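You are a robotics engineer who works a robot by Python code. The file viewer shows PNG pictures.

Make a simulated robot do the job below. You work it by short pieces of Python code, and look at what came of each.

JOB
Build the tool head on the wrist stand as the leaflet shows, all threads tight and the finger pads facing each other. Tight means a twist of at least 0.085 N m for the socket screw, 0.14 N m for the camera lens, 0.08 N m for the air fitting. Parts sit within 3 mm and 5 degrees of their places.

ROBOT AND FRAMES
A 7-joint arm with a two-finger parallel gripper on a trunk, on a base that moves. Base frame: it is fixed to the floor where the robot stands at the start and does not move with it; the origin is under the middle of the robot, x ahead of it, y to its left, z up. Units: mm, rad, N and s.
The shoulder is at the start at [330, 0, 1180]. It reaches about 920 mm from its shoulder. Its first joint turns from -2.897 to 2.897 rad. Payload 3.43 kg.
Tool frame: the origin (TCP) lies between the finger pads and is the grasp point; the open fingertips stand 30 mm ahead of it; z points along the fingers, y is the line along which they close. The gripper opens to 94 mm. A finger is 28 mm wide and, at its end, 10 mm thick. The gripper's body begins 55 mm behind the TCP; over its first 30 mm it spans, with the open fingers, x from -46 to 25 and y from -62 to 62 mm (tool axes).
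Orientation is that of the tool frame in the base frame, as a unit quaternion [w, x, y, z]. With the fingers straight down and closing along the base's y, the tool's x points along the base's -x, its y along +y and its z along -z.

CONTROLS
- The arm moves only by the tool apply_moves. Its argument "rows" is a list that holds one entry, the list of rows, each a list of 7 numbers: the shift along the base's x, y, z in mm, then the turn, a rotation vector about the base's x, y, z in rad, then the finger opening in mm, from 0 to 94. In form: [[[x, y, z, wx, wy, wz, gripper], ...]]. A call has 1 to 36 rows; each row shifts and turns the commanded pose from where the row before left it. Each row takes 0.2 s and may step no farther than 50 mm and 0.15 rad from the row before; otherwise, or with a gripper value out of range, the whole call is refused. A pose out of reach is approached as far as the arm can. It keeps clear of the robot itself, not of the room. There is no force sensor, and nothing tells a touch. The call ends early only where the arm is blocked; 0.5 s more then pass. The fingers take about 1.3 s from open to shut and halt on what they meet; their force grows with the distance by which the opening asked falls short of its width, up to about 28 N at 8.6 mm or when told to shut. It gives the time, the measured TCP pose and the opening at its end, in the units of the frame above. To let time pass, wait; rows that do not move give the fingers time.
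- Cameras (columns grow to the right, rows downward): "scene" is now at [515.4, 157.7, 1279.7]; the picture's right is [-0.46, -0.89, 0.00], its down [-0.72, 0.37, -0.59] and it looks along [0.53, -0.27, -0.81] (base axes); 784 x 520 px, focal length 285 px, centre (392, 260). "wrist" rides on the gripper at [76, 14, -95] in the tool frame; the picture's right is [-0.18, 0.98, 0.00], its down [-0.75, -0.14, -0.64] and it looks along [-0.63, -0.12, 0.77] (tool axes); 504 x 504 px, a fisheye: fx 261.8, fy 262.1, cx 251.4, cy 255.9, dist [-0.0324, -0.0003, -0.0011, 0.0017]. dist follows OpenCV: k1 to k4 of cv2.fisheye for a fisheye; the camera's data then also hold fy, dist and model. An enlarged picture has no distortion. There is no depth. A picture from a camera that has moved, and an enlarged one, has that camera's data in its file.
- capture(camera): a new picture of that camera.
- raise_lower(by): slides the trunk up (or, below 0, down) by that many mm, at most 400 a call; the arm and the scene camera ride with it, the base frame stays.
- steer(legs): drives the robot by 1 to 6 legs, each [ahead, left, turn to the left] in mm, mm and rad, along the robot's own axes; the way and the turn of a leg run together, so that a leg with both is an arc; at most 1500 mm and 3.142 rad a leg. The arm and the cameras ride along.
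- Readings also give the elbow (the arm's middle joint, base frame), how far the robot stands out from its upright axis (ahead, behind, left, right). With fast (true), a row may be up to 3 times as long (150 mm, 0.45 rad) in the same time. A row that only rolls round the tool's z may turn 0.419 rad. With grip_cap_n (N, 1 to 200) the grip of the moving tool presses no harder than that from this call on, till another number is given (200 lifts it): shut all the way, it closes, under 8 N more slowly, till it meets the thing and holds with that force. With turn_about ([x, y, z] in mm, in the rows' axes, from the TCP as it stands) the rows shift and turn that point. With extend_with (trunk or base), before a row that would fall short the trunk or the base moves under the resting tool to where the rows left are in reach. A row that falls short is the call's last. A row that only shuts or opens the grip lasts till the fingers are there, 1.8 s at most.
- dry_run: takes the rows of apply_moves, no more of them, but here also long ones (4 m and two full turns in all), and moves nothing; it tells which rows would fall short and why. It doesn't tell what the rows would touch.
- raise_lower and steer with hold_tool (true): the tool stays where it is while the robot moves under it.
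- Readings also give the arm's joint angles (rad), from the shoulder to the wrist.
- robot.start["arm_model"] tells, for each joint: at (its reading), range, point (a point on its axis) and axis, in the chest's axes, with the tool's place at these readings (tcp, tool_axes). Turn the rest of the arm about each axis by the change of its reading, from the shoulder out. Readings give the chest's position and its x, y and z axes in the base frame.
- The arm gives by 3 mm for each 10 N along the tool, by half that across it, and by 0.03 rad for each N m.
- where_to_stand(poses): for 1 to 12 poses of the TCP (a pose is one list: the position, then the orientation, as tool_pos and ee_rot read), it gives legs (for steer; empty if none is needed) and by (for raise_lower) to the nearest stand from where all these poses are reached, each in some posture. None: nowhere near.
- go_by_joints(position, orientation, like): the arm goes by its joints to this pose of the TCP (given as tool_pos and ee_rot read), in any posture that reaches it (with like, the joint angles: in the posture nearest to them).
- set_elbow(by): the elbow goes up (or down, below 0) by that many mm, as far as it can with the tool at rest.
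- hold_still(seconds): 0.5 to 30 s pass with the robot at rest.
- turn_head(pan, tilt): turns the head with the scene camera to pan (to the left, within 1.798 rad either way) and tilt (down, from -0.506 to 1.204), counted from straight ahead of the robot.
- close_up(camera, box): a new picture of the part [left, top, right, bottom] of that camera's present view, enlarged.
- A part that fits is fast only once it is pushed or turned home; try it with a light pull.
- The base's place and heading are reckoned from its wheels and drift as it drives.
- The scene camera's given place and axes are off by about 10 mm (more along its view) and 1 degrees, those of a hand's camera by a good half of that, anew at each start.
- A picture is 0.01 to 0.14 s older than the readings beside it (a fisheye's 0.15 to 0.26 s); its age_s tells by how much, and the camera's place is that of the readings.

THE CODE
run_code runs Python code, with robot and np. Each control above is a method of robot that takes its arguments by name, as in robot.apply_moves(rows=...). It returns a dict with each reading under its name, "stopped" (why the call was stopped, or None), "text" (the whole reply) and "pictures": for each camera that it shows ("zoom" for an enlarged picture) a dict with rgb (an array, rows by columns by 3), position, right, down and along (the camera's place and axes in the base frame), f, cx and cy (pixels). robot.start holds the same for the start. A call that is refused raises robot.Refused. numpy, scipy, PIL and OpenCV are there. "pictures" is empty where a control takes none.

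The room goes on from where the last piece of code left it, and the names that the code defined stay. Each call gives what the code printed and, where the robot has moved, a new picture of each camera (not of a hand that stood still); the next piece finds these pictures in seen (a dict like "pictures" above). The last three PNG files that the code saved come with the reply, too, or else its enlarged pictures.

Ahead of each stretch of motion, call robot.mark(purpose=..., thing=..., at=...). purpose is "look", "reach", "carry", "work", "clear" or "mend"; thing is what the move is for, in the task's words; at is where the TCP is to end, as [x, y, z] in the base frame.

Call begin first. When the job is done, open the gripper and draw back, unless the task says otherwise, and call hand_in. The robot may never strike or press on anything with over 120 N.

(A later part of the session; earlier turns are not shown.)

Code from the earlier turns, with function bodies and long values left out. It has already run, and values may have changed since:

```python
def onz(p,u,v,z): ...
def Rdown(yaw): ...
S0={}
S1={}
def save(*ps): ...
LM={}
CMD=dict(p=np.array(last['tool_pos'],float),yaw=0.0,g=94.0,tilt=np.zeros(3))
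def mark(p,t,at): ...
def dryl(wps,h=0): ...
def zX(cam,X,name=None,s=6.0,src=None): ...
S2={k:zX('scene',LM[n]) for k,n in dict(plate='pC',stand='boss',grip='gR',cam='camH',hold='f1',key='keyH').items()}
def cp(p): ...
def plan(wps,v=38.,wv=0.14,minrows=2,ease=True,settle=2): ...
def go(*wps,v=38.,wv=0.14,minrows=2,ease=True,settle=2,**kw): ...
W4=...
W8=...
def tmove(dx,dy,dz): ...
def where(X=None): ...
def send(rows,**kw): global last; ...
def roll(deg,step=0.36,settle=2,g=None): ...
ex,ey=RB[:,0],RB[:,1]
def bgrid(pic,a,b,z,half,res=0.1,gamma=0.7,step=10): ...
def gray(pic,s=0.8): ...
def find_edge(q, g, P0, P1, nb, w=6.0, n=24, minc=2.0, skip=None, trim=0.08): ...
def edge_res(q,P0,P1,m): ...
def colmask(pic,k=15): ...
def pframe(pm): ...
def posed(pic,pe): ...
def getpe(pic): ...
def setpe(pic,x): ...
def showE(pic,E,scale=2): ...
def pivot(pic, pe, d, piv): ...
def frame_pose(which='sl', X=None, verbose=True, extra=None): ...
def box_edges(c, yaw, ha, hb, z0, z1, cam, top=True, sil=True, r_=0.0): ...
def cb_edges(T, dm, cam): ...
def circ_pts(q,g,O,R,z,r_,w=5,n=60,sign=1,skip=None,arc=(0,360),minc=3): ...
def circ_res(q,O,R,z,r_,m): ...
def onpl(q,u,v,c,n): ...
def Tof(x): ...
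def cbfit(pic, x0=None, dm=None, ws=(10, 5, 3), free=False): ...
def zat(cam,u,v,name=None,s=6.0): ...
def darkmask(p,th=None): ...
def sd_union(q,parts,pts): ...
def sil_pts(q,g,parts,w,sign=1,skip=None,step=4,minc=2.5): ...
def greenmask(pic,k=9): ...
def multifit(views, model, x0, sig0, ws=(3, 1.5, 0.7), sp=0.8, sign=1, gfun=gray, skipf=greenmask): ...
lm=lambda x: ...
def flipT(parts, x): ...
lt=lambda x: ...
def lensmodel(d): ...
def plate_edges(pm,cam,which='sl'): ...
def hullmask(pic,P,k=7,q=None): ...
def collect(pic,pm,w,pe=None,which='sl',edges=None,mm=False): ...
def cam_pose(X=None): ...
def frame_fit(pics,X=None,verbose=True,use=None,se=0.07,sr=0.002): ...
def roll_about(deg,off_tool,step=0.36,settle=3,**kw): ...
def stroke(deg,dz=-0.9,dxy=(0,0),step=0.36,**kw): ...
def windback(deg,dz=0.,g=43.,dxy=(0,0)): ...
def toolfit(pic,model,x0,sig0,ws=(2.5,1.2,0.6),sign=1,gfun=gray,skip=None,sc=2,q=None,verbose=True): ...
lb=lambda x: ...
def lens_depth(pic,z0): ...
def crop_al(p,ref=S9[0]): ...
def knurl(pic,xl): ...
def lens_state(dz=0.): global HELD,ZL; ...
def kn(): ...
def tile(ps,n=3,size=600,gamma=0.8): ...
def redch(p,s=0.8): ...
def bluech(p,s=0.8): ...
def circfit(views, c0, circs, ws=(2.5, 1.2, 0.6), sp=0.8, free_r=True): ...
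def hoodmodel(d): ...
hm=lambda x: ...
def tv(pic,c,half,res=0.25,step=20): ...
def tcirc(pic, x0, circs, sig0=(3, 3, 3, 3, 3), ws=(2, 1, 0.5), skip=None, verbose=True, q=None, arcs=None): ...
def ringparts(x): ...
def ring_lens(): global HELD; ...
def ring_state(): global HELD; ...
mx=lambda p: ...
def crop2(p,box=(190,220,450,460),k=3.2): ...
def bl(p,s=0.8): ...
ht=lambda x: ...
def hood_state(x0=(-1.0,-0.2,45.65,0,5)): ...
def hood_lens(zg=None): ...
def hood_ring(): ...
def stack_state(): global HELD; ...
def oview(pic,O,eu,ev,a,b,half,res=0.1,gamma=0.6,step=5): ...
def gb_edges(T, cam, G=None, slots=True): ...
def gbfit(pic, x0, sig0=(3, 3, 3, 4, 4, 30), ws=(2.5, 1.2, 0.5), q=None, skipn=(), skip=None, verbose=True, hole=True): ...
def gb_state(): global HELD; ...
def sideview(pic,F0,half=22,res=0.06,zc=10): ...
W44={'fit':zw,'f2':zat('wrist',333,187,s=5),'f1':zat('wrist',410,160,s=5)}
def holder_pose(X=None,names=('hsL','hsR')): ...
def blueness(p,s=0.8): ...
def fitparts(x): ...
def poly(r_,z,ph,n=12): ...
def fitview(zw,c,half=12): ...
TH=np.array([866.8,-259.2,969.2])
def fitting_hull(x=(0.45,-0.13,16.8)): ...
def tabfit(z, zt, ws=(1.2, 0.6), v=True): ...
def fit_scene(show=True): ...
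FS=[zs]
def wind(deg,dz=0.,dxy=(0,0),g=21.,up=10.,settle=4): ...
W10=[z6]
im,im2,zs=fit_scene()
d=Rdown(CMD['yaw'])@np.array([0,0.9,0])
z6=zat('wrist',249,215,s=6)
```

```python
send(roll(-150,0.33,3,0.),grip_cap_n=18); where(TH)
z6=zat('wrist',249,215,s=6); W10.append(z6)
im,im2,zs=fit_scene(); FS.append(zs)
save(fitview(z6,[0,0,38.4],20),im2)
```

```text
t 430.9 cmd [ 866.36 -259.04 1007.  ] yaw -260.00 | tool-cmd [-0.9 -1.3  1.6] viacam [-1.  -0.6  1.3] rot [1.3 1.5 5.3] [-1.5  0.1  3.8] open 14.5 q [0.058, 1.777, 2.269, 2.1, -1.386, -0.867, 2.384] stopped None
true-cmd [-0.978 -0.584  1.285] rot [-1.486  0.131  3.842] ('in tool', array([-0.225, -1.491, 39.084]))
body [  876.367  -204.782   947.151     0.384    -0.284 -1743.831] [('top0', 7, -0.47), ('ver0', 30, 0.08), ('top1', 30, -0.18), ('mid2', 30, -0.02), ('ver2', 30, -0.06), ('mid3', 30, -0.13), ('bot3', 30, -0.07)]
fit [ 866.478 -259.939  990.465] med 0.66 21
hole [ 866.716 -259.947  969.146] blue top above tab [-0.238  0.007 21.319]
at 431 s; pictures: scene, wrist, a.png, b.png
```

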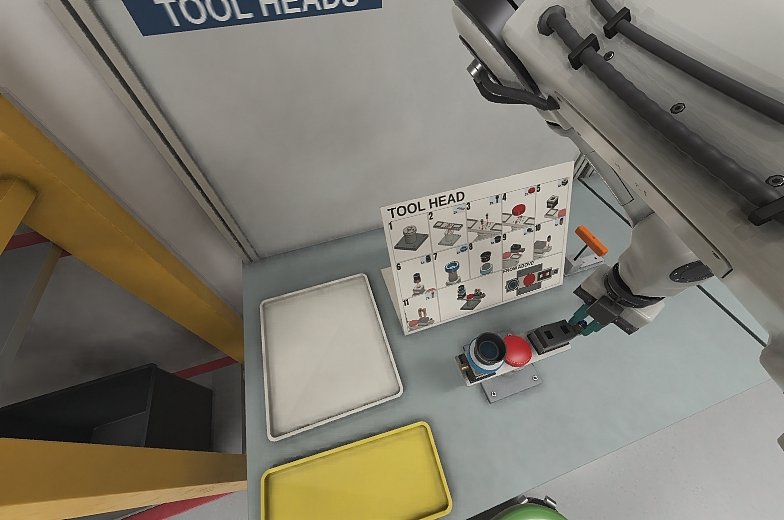

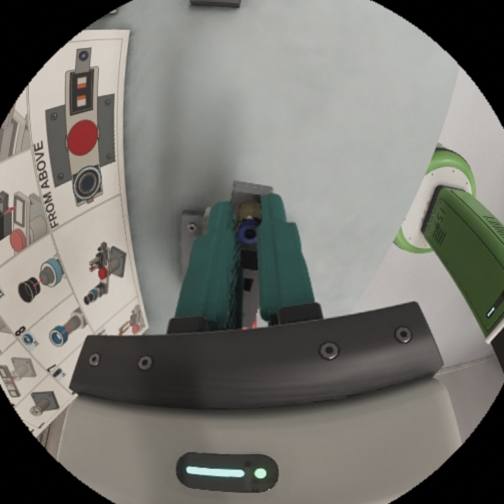

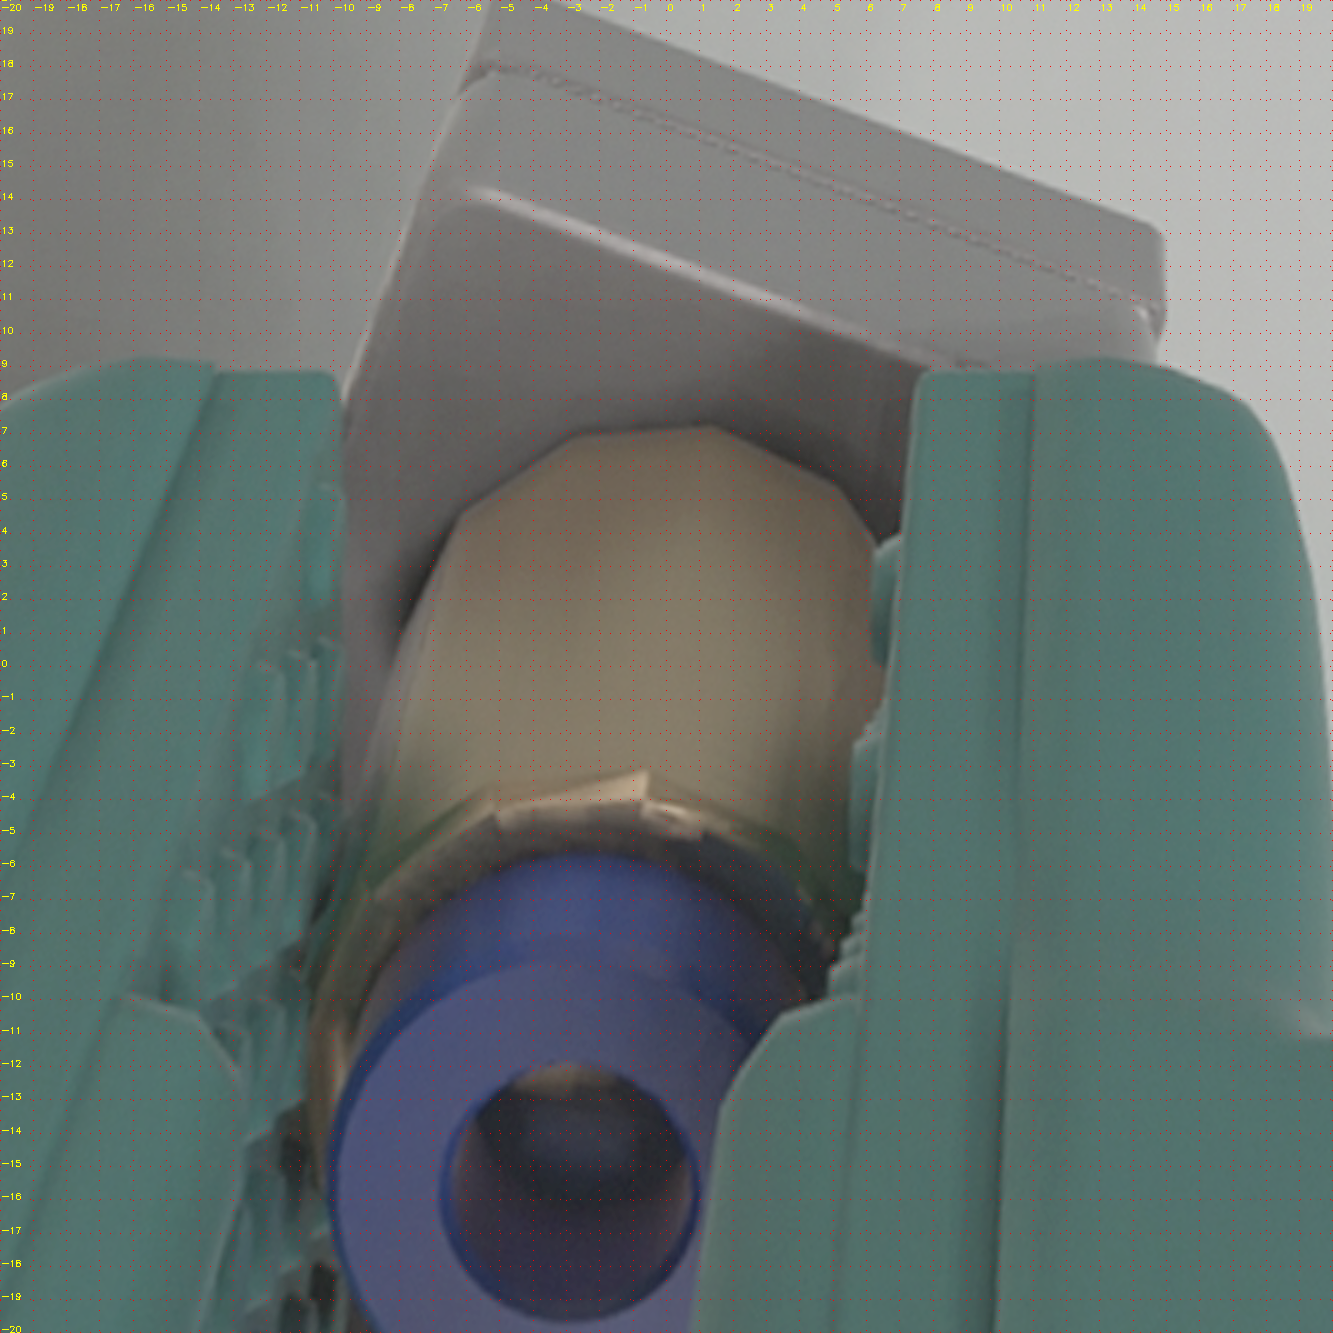

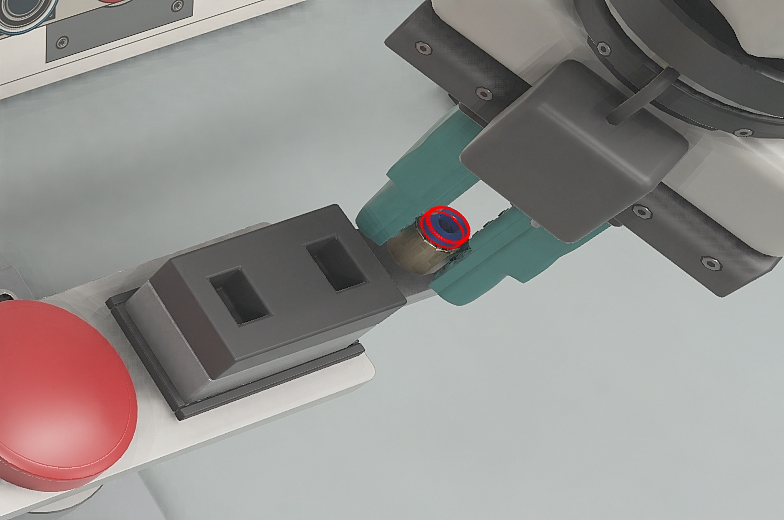

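```python
send(roll(-14,0.12,3,0.),grip_cap_n=18); where(TH)
z6=zat('wrist',249,215,s=6); W10.append(z6)
save(fitview(z6,[0,0,38.4],20))
```

```text
t 432.2 cmd [ 866.36 -259.04 1007.  ] yaw -274.00 | tool-cmd [-1.5  0.3  0.9] viacam [-0.6 -0.1  1. ] rot [-1.5 -1.4  3.3] [-1.2  2.3  2. ] open 14.8 q [0.077, 1.785, 2.299, 2.094, -1.381, -0.836, 2.615] stopped None
true-cmd [-0.552 -0.106  0.968] rot [-1.178  2.257  1.979] ('in tool', array([-0.069, -1.081, 38.766]))
at 432 s; pictures: scene, wrist, a.png
```

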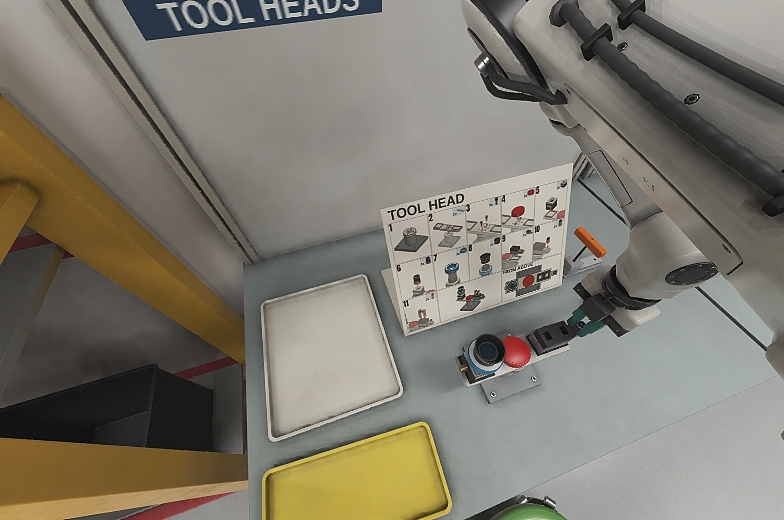

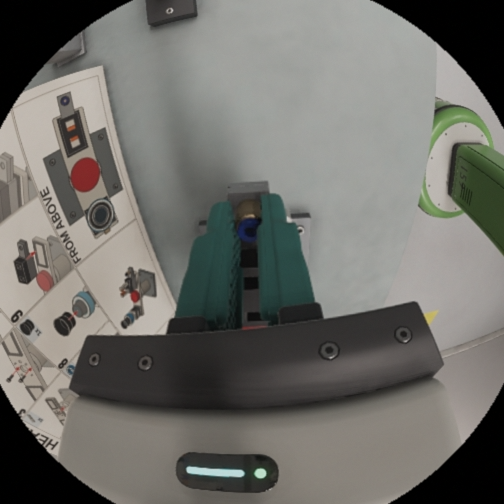

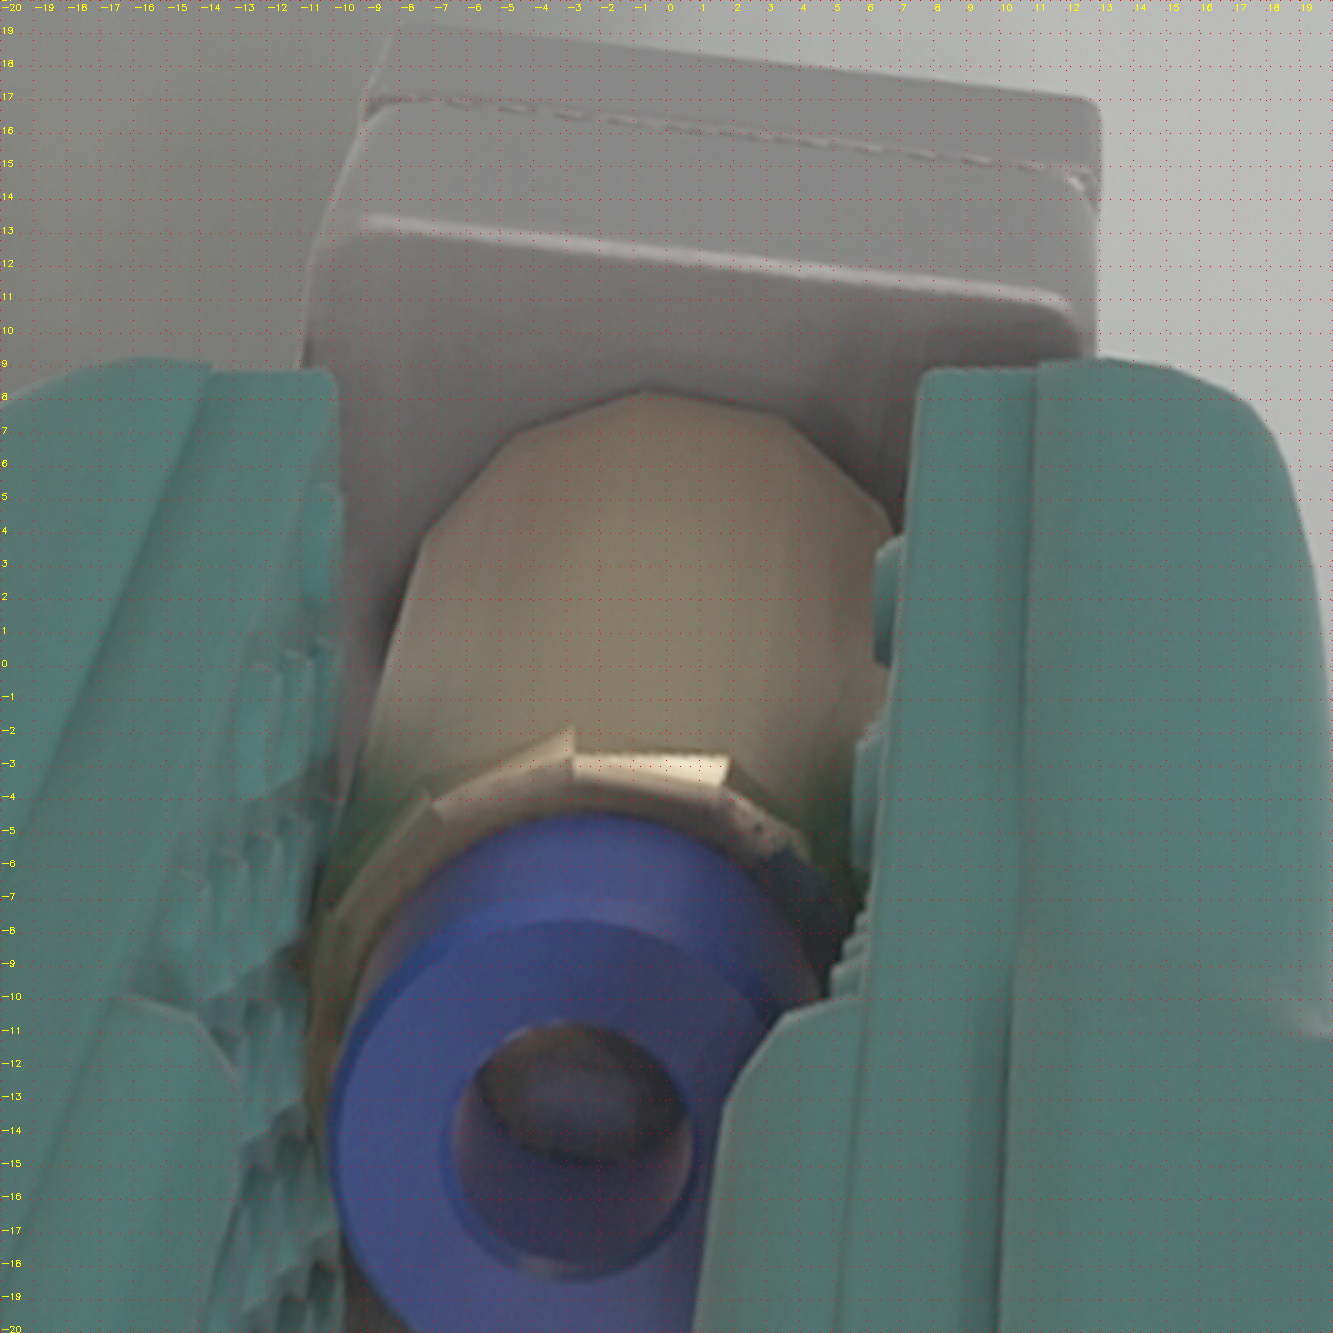

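```python
print(dryl([(866.4,-259,1040,-274),(885,-400,1010,-279.57),(889.6,-435.8,960,-279.57),(889.6,-435.8,930,-279.57)]))
print(dryl([(866.4,-259,1040,-274),(885,-400,1010,-279.57),(889.6,-435.8,930,-279.57),(889.6,-435.8,1000,-279.57),(873.3,-220.8,1070,-99.57),(873.3,-220.8,1030,-99.57)]))
zs=zX('scene',[960,-444,950],s=5)
print([k for k in LM.keys()])
save(tile([W44['f1'],W44['f2'],W44['f1b'],W44['f2b'],W8['f1'],W8['f2']],3,500),zs,tile([W10[1]]+[S0['hold'],S1['hold'],S2['hold'],W4['hold']],3,500))
```

```text
(4, 'would fall short: row 4 (row 4: joint 7 at its end (1 is at the shoulder); short by 30.0 mm and 0.0 rad; another posture of the arm reaches the last pose; with extend_with the robot looks for a place from which the rows are in reach)')
(7, 'would fall short: row 3, 4 (row 3: joint 7 at its end (1 is at the shoulder); short by 10.0 mm and 0.0 rad; another posture of the arm reaches the last pose; with extend_with the robot looks for a place from which the rows are in reach)')
['bBL', 'bFL', 'bFR', 'boss', 'camB', 'camH', 'f1', 'f2', 'fit', 'gH', 'gL', 'gR', 'hFar', 'hNear', 'hsL', 'key5', 'keyH', 'lens', 'pC', 'pDow', 'pFar', 'pNear', 'pin', 's1', 's2', 'bBR', 'hsR', 'qC', 'qDow', 'qFar', 'qNear', 'kb1', 'kb2', 'pinFR', 'pinNL', 'pinNR', 's2hole', 'pinFL', 'dot', 's1hole', 'headF', 'headN']
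at 432 s; pictures: scene, wrist, a.png, b.png, c.png
```

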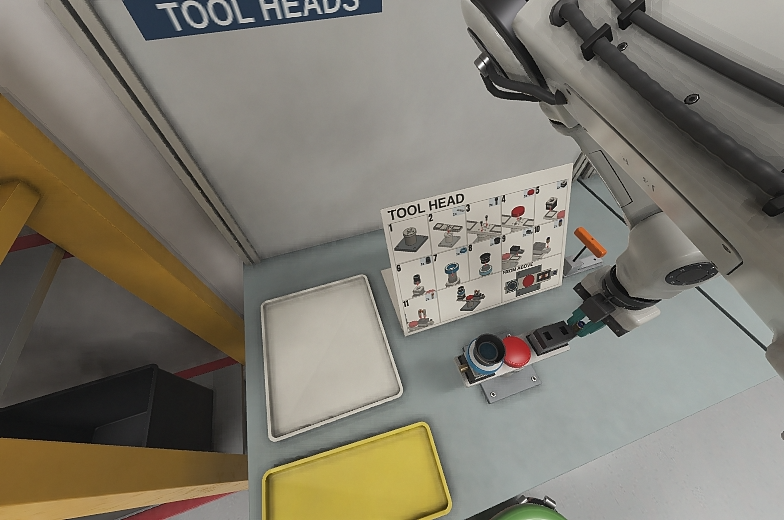

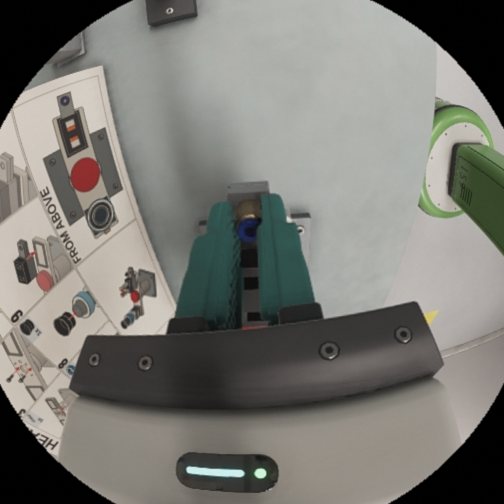

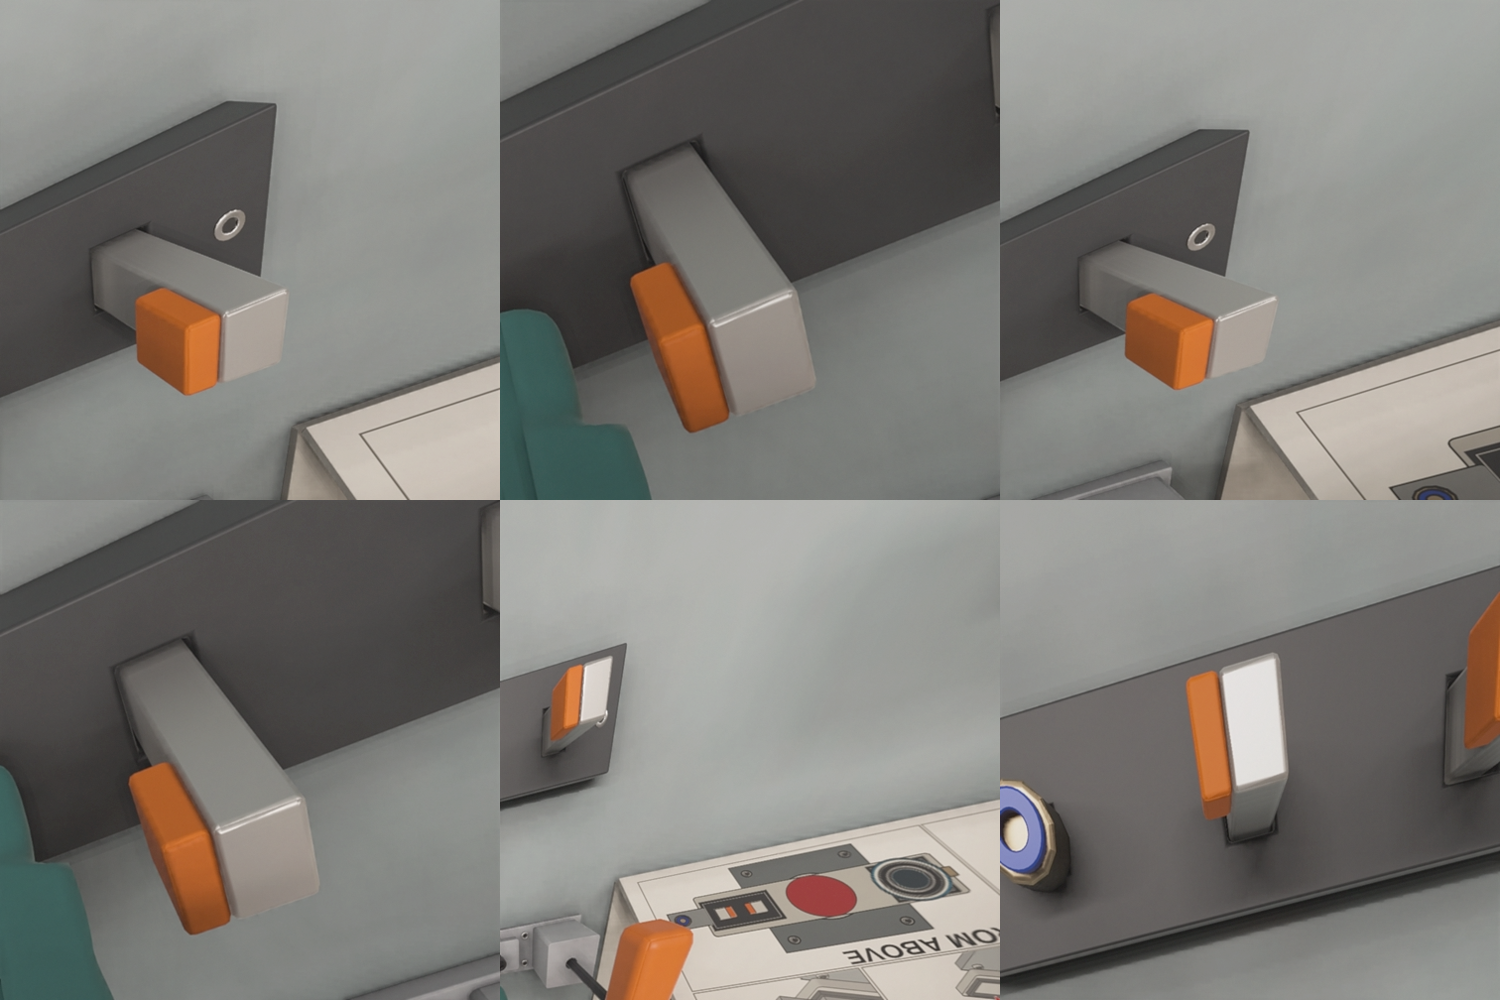

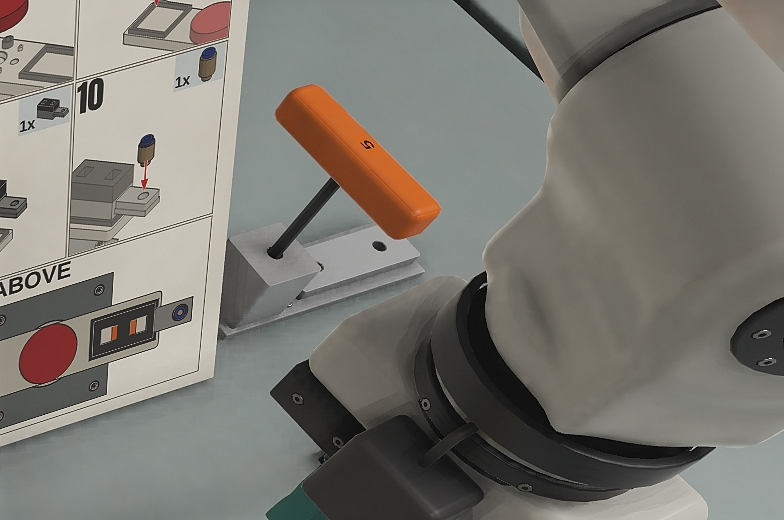

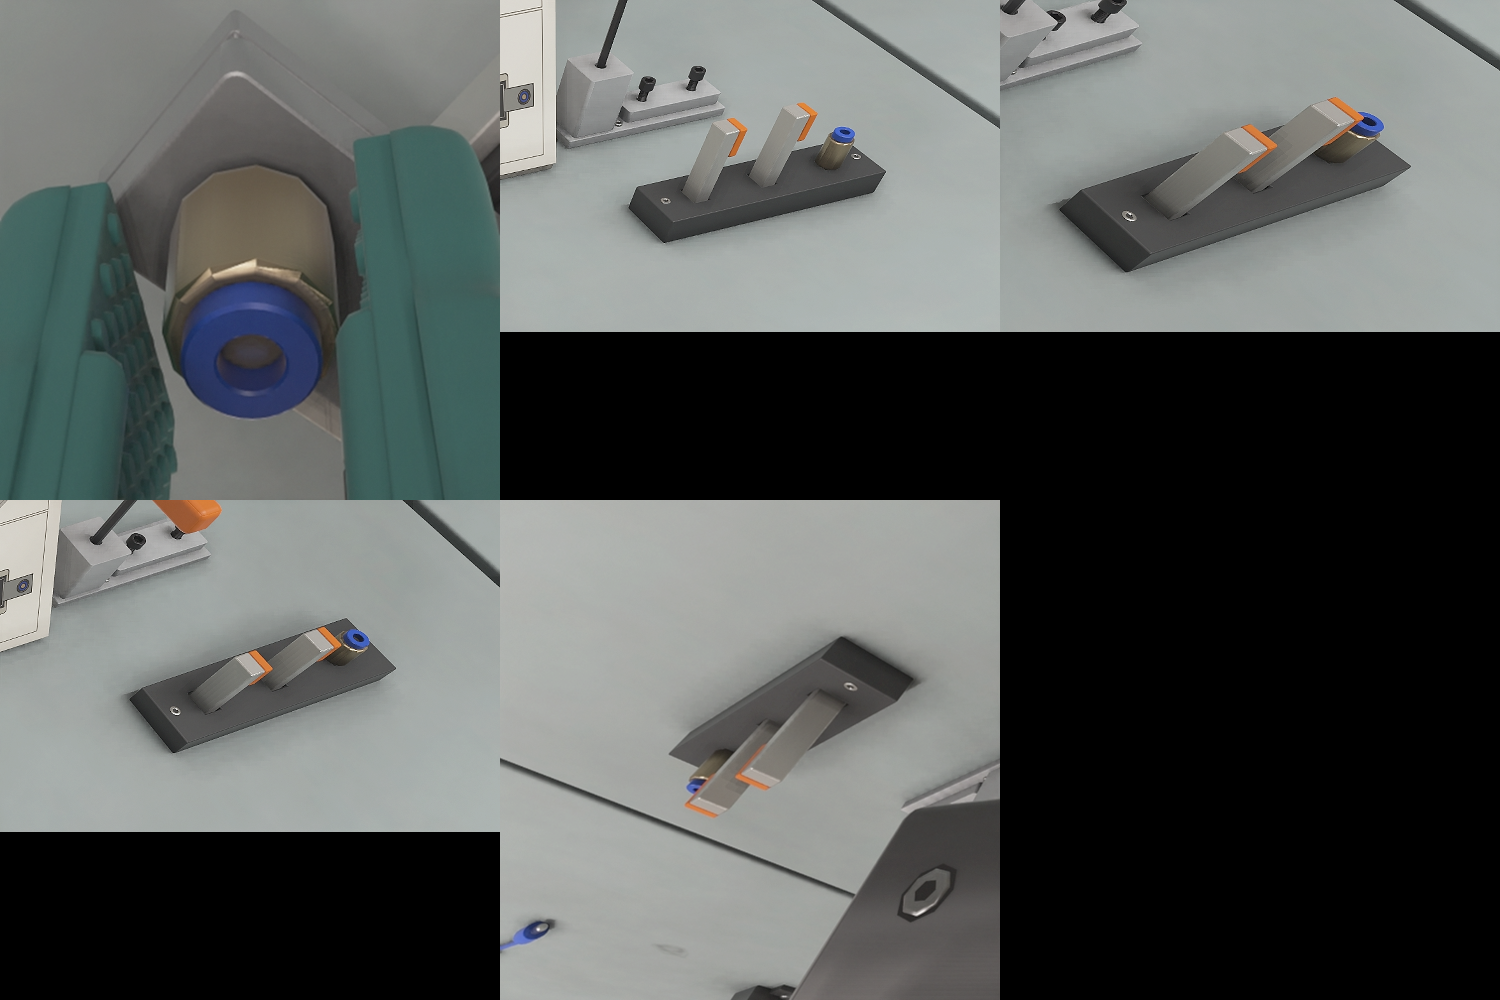

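```python
q=cp(zs)
for uv in [(292,88),(310,85),(440,208),(410,225)]:
    X=onz(q,*uv,987); print(uv,X,'bench rel f1',(X-LM['f1'])@ex,(X-LM['f1'])@ey)
save(oview(W44['f2'],LM['f2'],ex,ey,0,0,15,0.04,0.8,2),oview(W44['f1'],LM['f1'],ex,ey,0,0,15,0.04,0.8,2),oview(W44['f2'],LM['f2']-[0,0,44.9],ex,ey,0,0,15,0.04,0.6,2))
```

```text
(292, 88) [1042.366 -445.275  987.   ] bench rel f1 152.27204210171084 15.317559087527481
(310, 85) [1039.748 -454.163  987.   ] bench rel f1 151.1246091328619 6.123299268721658
(440, 208) [ 961.263 -445.869  987.   ] bench rel f1 72.33064563061457 1.6251314026601855
(410, 225) [ 960.956 -426.541  987.   ] bench rel f1 68.90454715104235 20.649275138091255
at 432 s; pictures: a.png, b.png, c.png
```

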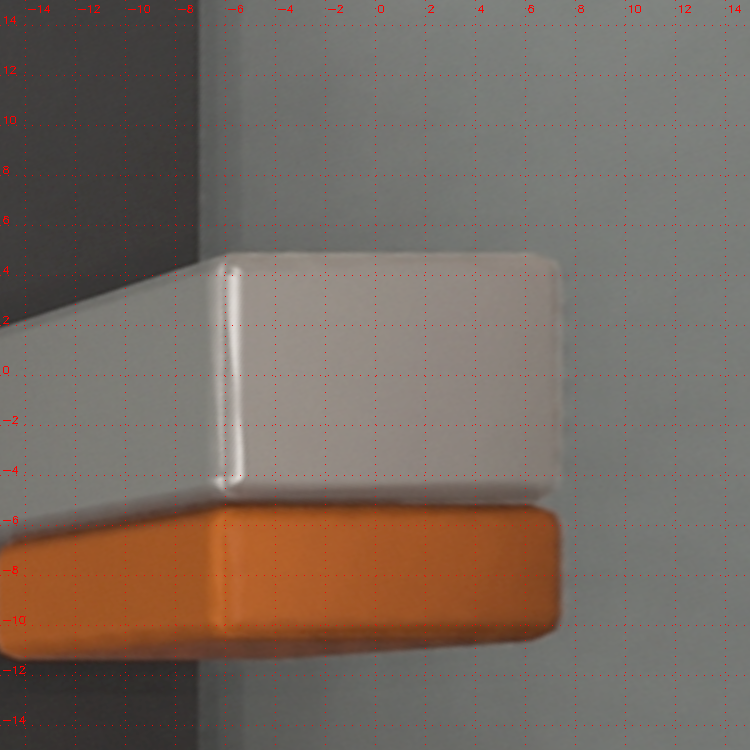

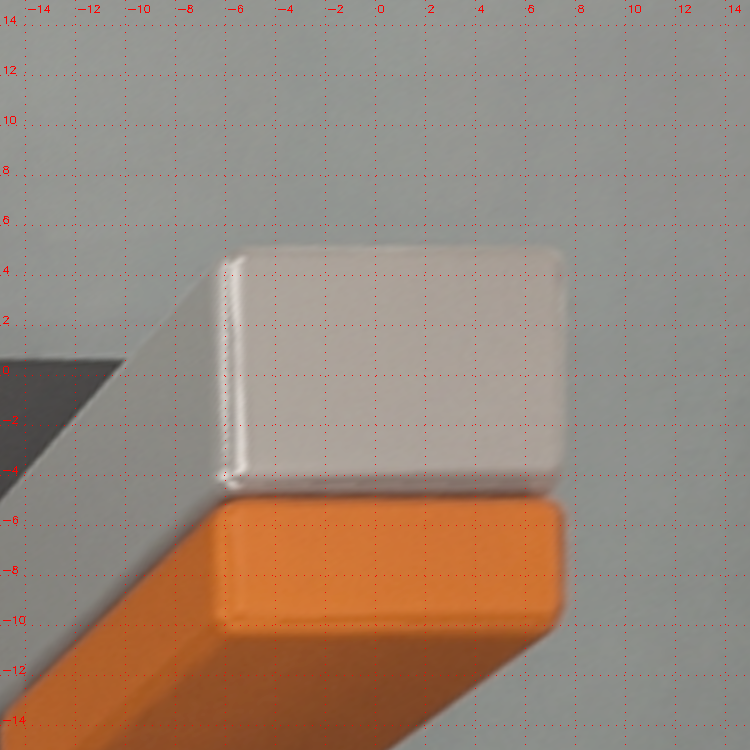

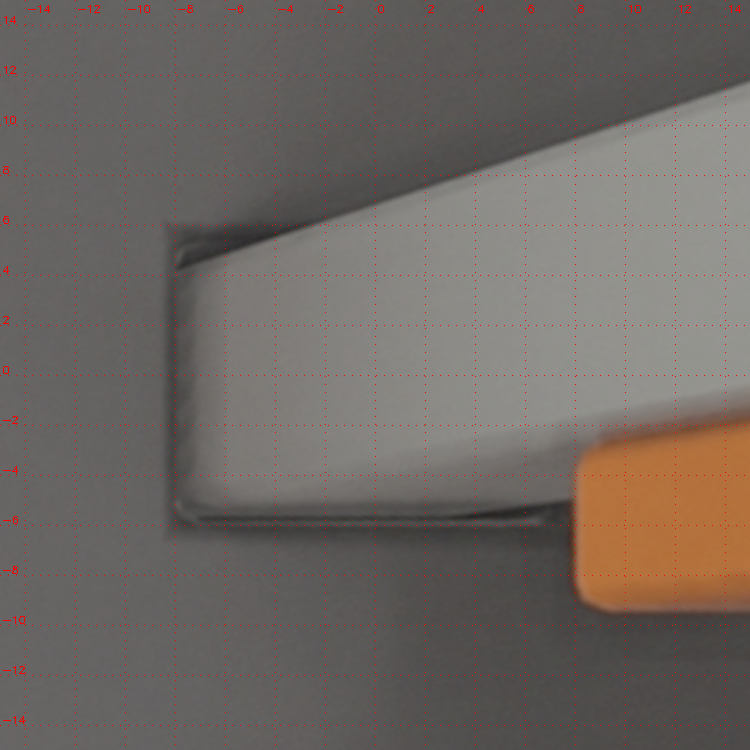

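```python
q=cp(seen['scene'])
for uv in [(407,336),(562,284)]: print(onz(q,*uv,864))
wps=[(866.36,-259.04,1030,-274,28),(874,-330,1035,-200,28),(887.5,-428,995,-112,28),(888.5,-436.4,960,-99.57,28)]
print(dryl([w[:4] for w in wps]+[(888.5,-436.4,929,-99.57)]))
rows=plan(wps,v=38,settle=5); print(len(rows)); print(np.round(np.cumsum(np.array(rows)[:,:6],0)+[*CMD['p'],0,0,CMD['yaw']],2)[:,[0,1,2,5]])
```

```text
[1037.907   13.151  864.   ]
[ 973.871 -402.329  864.   ]
(5, 'every row is in reach')
30
[[ 866.36 -259.04 1019.82   -4.78]
 [ 866.71 -262.41 1031.93   -4.72]
 [ 867.46 -269.61 1033.11   -4.58]
 [ 868.2  -276.85 1033.75   -4.45]
 [ 868.96 -284.13 1034.18   -4.31]
 [ 869.73 -291.45 1034.48   -4.18]
 [ 870.52 -298.82 1034.69   -4.04]
 [ 871.32 -306.25 1034.83   -3.91]
 [ 872.14 -313.76 1034.93   -3.77]
 [ 873.   -321.38 1034.98   -3.64]
 [ 873.9  -329.17 1035.     -3.5 ]
 [ 874.91 -337.36 1034.78   -3.37]
 [ 876.05 -346.09 1033.99   -3.24]
 [ 877.29 -355.22 1032.61   -3.1 ]
 [ 878.59 -364.59 1030.64   -2.97]
 [ 879.94 -374.06 1028.04   -2.83]
 [ 881.3  -383.48 1024.81   -2.7 ]
 [ 882.63 -392.72 1020.93   -2.56]
 [ 883.9  -401.62 1016.38   -2.43]
 [ 885.1  -410.05 1011.14   -2.29]
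 [ 886.17 -417.85 1005.2    -2.16]
 [ 887.11 -424.87  998.54   -2.02]
 [ 887.86 -430.92  987.6    -1.89]
 [ 888.31 -434.72  968.96   -1.79]
 [ 888.5  -436.4   960.     -1.74]
 [ 888.5  -436.4   960.     -1.74]
 [ 888.5  -436.4   960.     -1.74]
 [ 888.5  -436.4   960.     -1.74]
 [ 888.5  -436.4   960.     -1.74]
 [ 888.5  -436.4   960.     -1.74]]
at 432 s; pictures: scene, wrist
```

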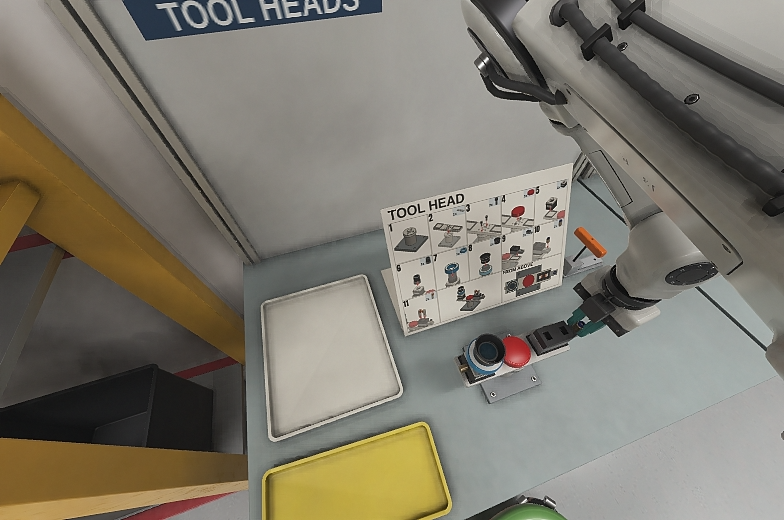

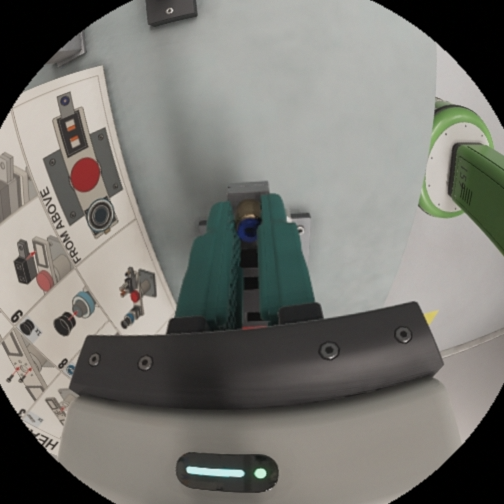

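```python
mark('clear','air fitting',(866.4,-259,1030))
send([[0,0,0,0,0,0,26.],[0,0,4.,0,0,0,26.]],grip_cap_n=200) if False else None
p0=CMD['p'].copy(); CMD['p']=p0+[0,0,4]
wps=[(866.36,-259.04,1030,-274,26),(874,-330,1035,-200,26),(887.5,-428,995,-112,26),(888.5,-436.4,960,-99.57,26)]
rows=[[0,0,0,0,0,0,26.],[0,0,4.,0,0,0,26.]]+plan(wps,v=38,settle=5); CMD['p']=p0
send(rows[:4],grip_cap_n=200) if False else None
mark('reach','finger',(889.6,-435.8,930))
send(rows,grip_cap_n=200); where(LM['f1'])
zw=zat('wrist',249,195,s=4); zs=zX('scene',TH+[0,15,10],s=6)
save(zw,zs)
```

```text
t 439.6 cmd [ 888.5 -436.4  960. ] yaw -99.57 | tool-cmd [ 0.2 -0.7  1.5] viacam [0.9 0.4 0.8] rot [ 4.3  1.1 -1.5] [ 1.3  0.4 -0.4] open 25.7 q [0.351, 1.499, 2.112, 1.473, -1.548, -1.028, -0.113] stopped None
true-cmd [0.899 0.353 0.815] rot [ 1.319  0.392 -0.354] ('in tool', array([ 0.248,  0.198, 39.194]))
at 440 s; pictures: scene, wrist, a.png, b.png
```

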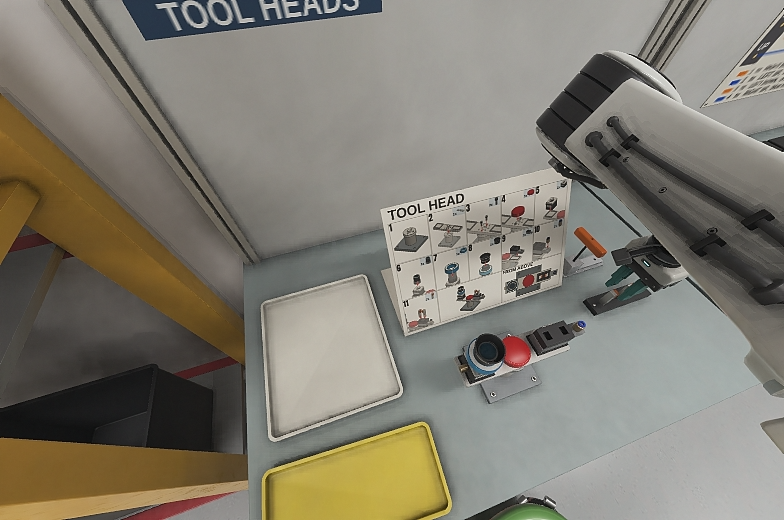

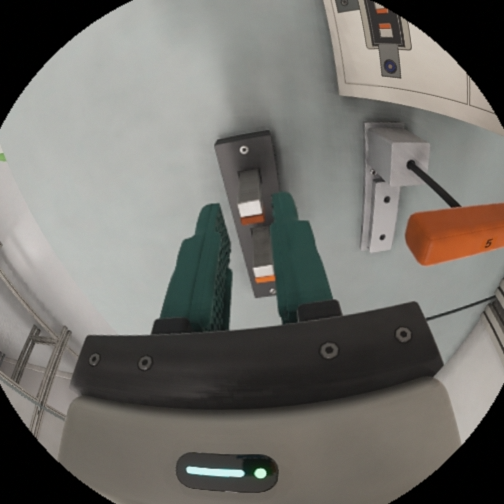

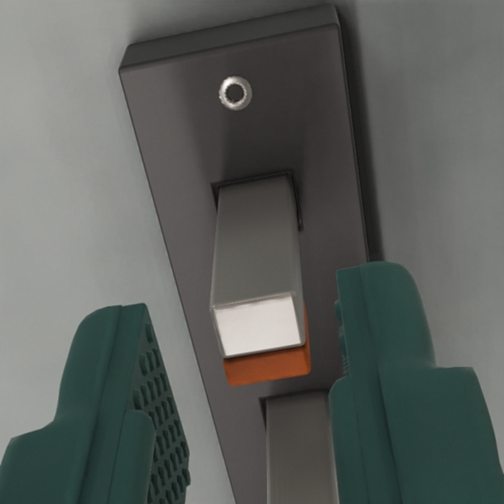

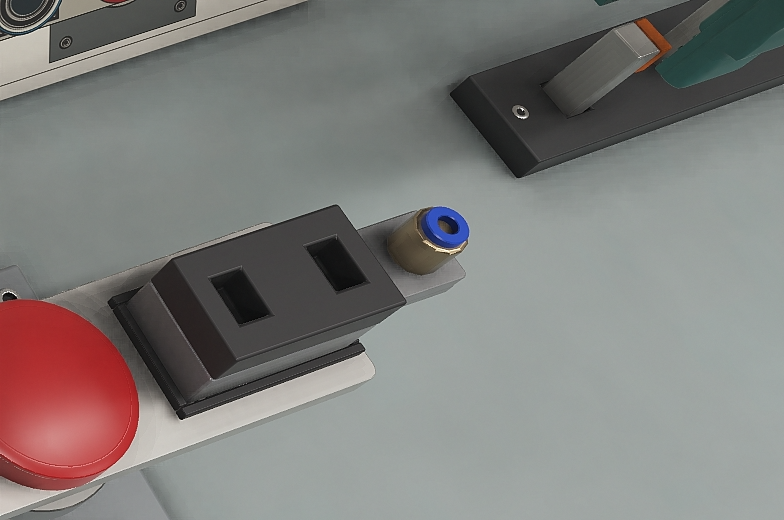

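```python
HELD=[]
holder_pose(LM['f1'])
z6=zat('wrist',251,195,s=6); WF={'h1':z6}
save(fitview(z6,[0,0,39.2],14),fitview(z6,[0,0,39.2+44.9],14))
```

```text
hsL 0.74 [-0.175  0.925  0.   ]
hsR 0.72 [-0.025  1.625  0.   ]
pnp resid [ 0.  -0.  -0.   0.1]
true-cmd [ 1.135 -0.297  1.443] rot [ 0.047  0.297 -0.414] ('in tool', array([ 0.899, -0.155, 39.822]))
at 440 s; pictures: a.png, b.png
```

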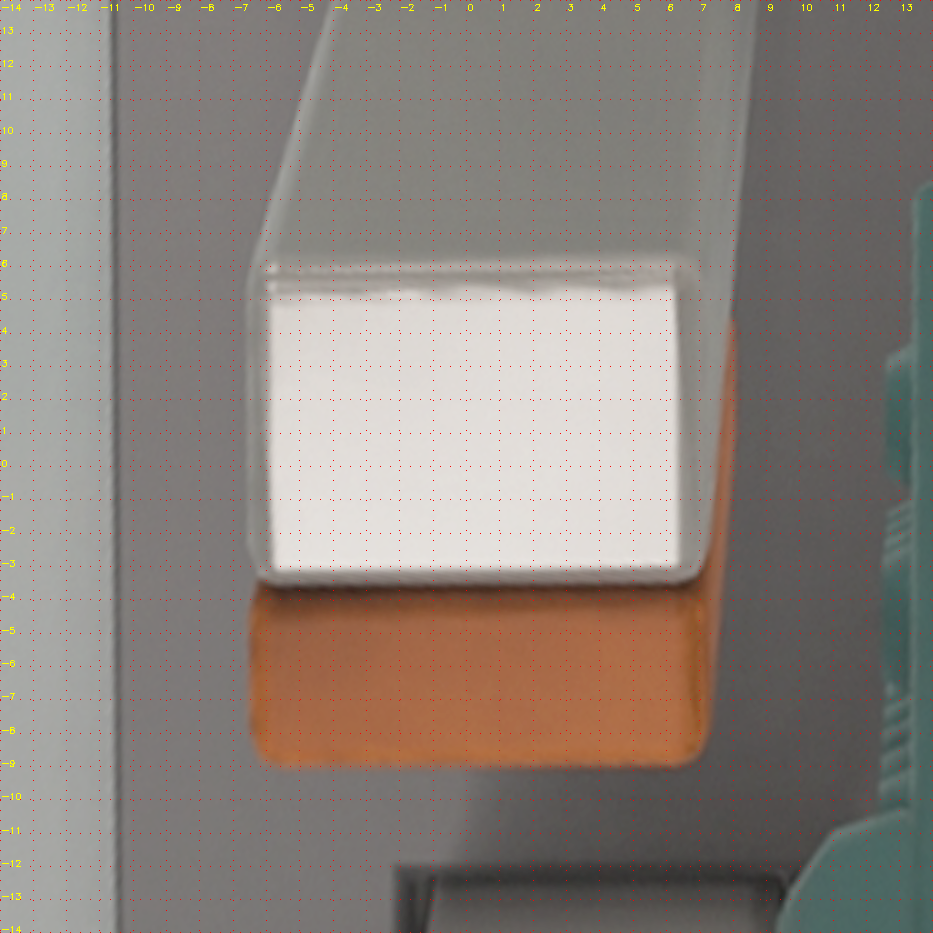

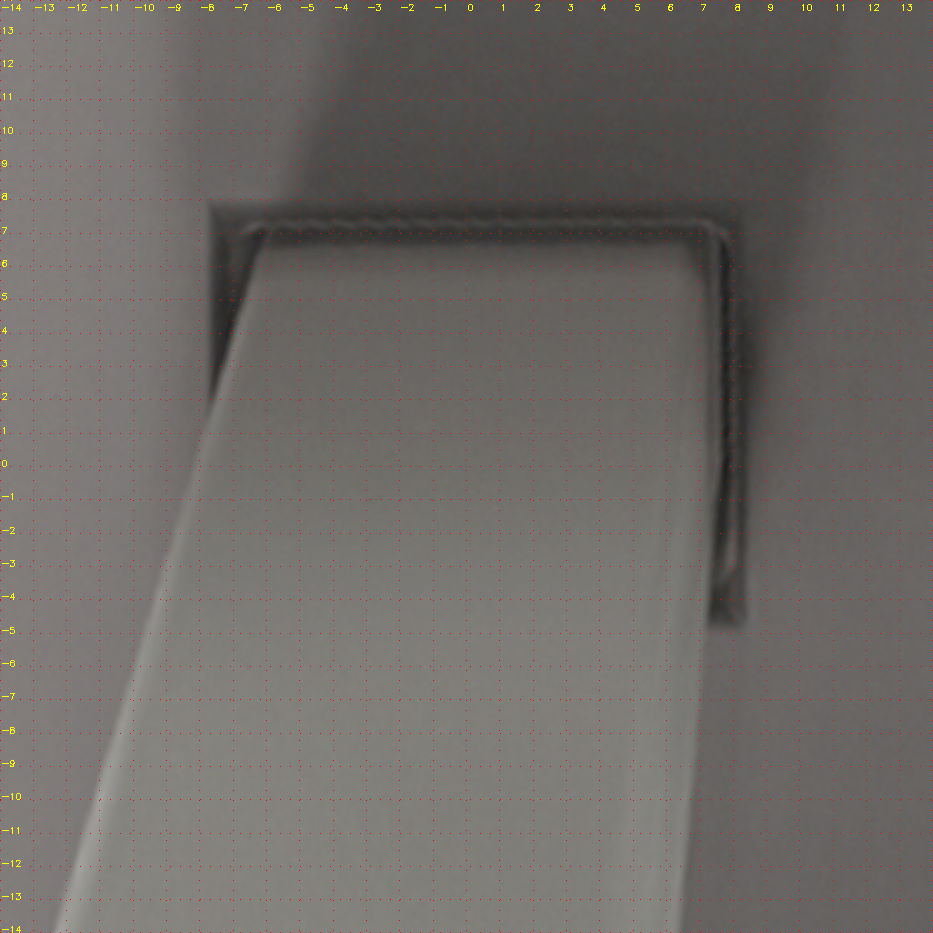

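```python
t=tmove(0,0.2,31.3)
go((*t,-99.57,22),v=12,settle=4); where(LM['f1']); holder_pose(LM['f1'],('hsL',))
z6=zat('wrist',248,232,s=4); WF['g1']=z6
save(fitview(z6,[0,0,8.2],14),fitview(z6,[0,0,8.2+44.9],14),z6)
```

```text
t 441.5 cmd [ 888.7  -436.43  928.7 ] yaw -99.57 | tool-cmd [-1.9 -0.4  1.1] viacam [-1.  -1.1  1. ] rot [ 4.6  3.9 -1.5] [ 2.   3.  -1.1] open 21.6 q [0.372, 1.456, 2.145, 1.421, -1.534, -0.99, -0.098] stopped None
true-cmd [-1.001 -1.127  1.034] rot [ 2.013  2.996 -1.13 ] ('in tool', array([2.061, 1.627, 8.111]))
hsL 0.71 [-1.825 -0.225  0.   ]
pnp resid [ 0.1 -0. ]
true-cmd [ 0.712 -1.006  0.746] rot [ 2.188  1.759 -0.752] ('in tool', array([ 1.653, -0.052,  7.828]))
at 442 s; pictures: scene, wrist, a.png, b.png, c.png
```

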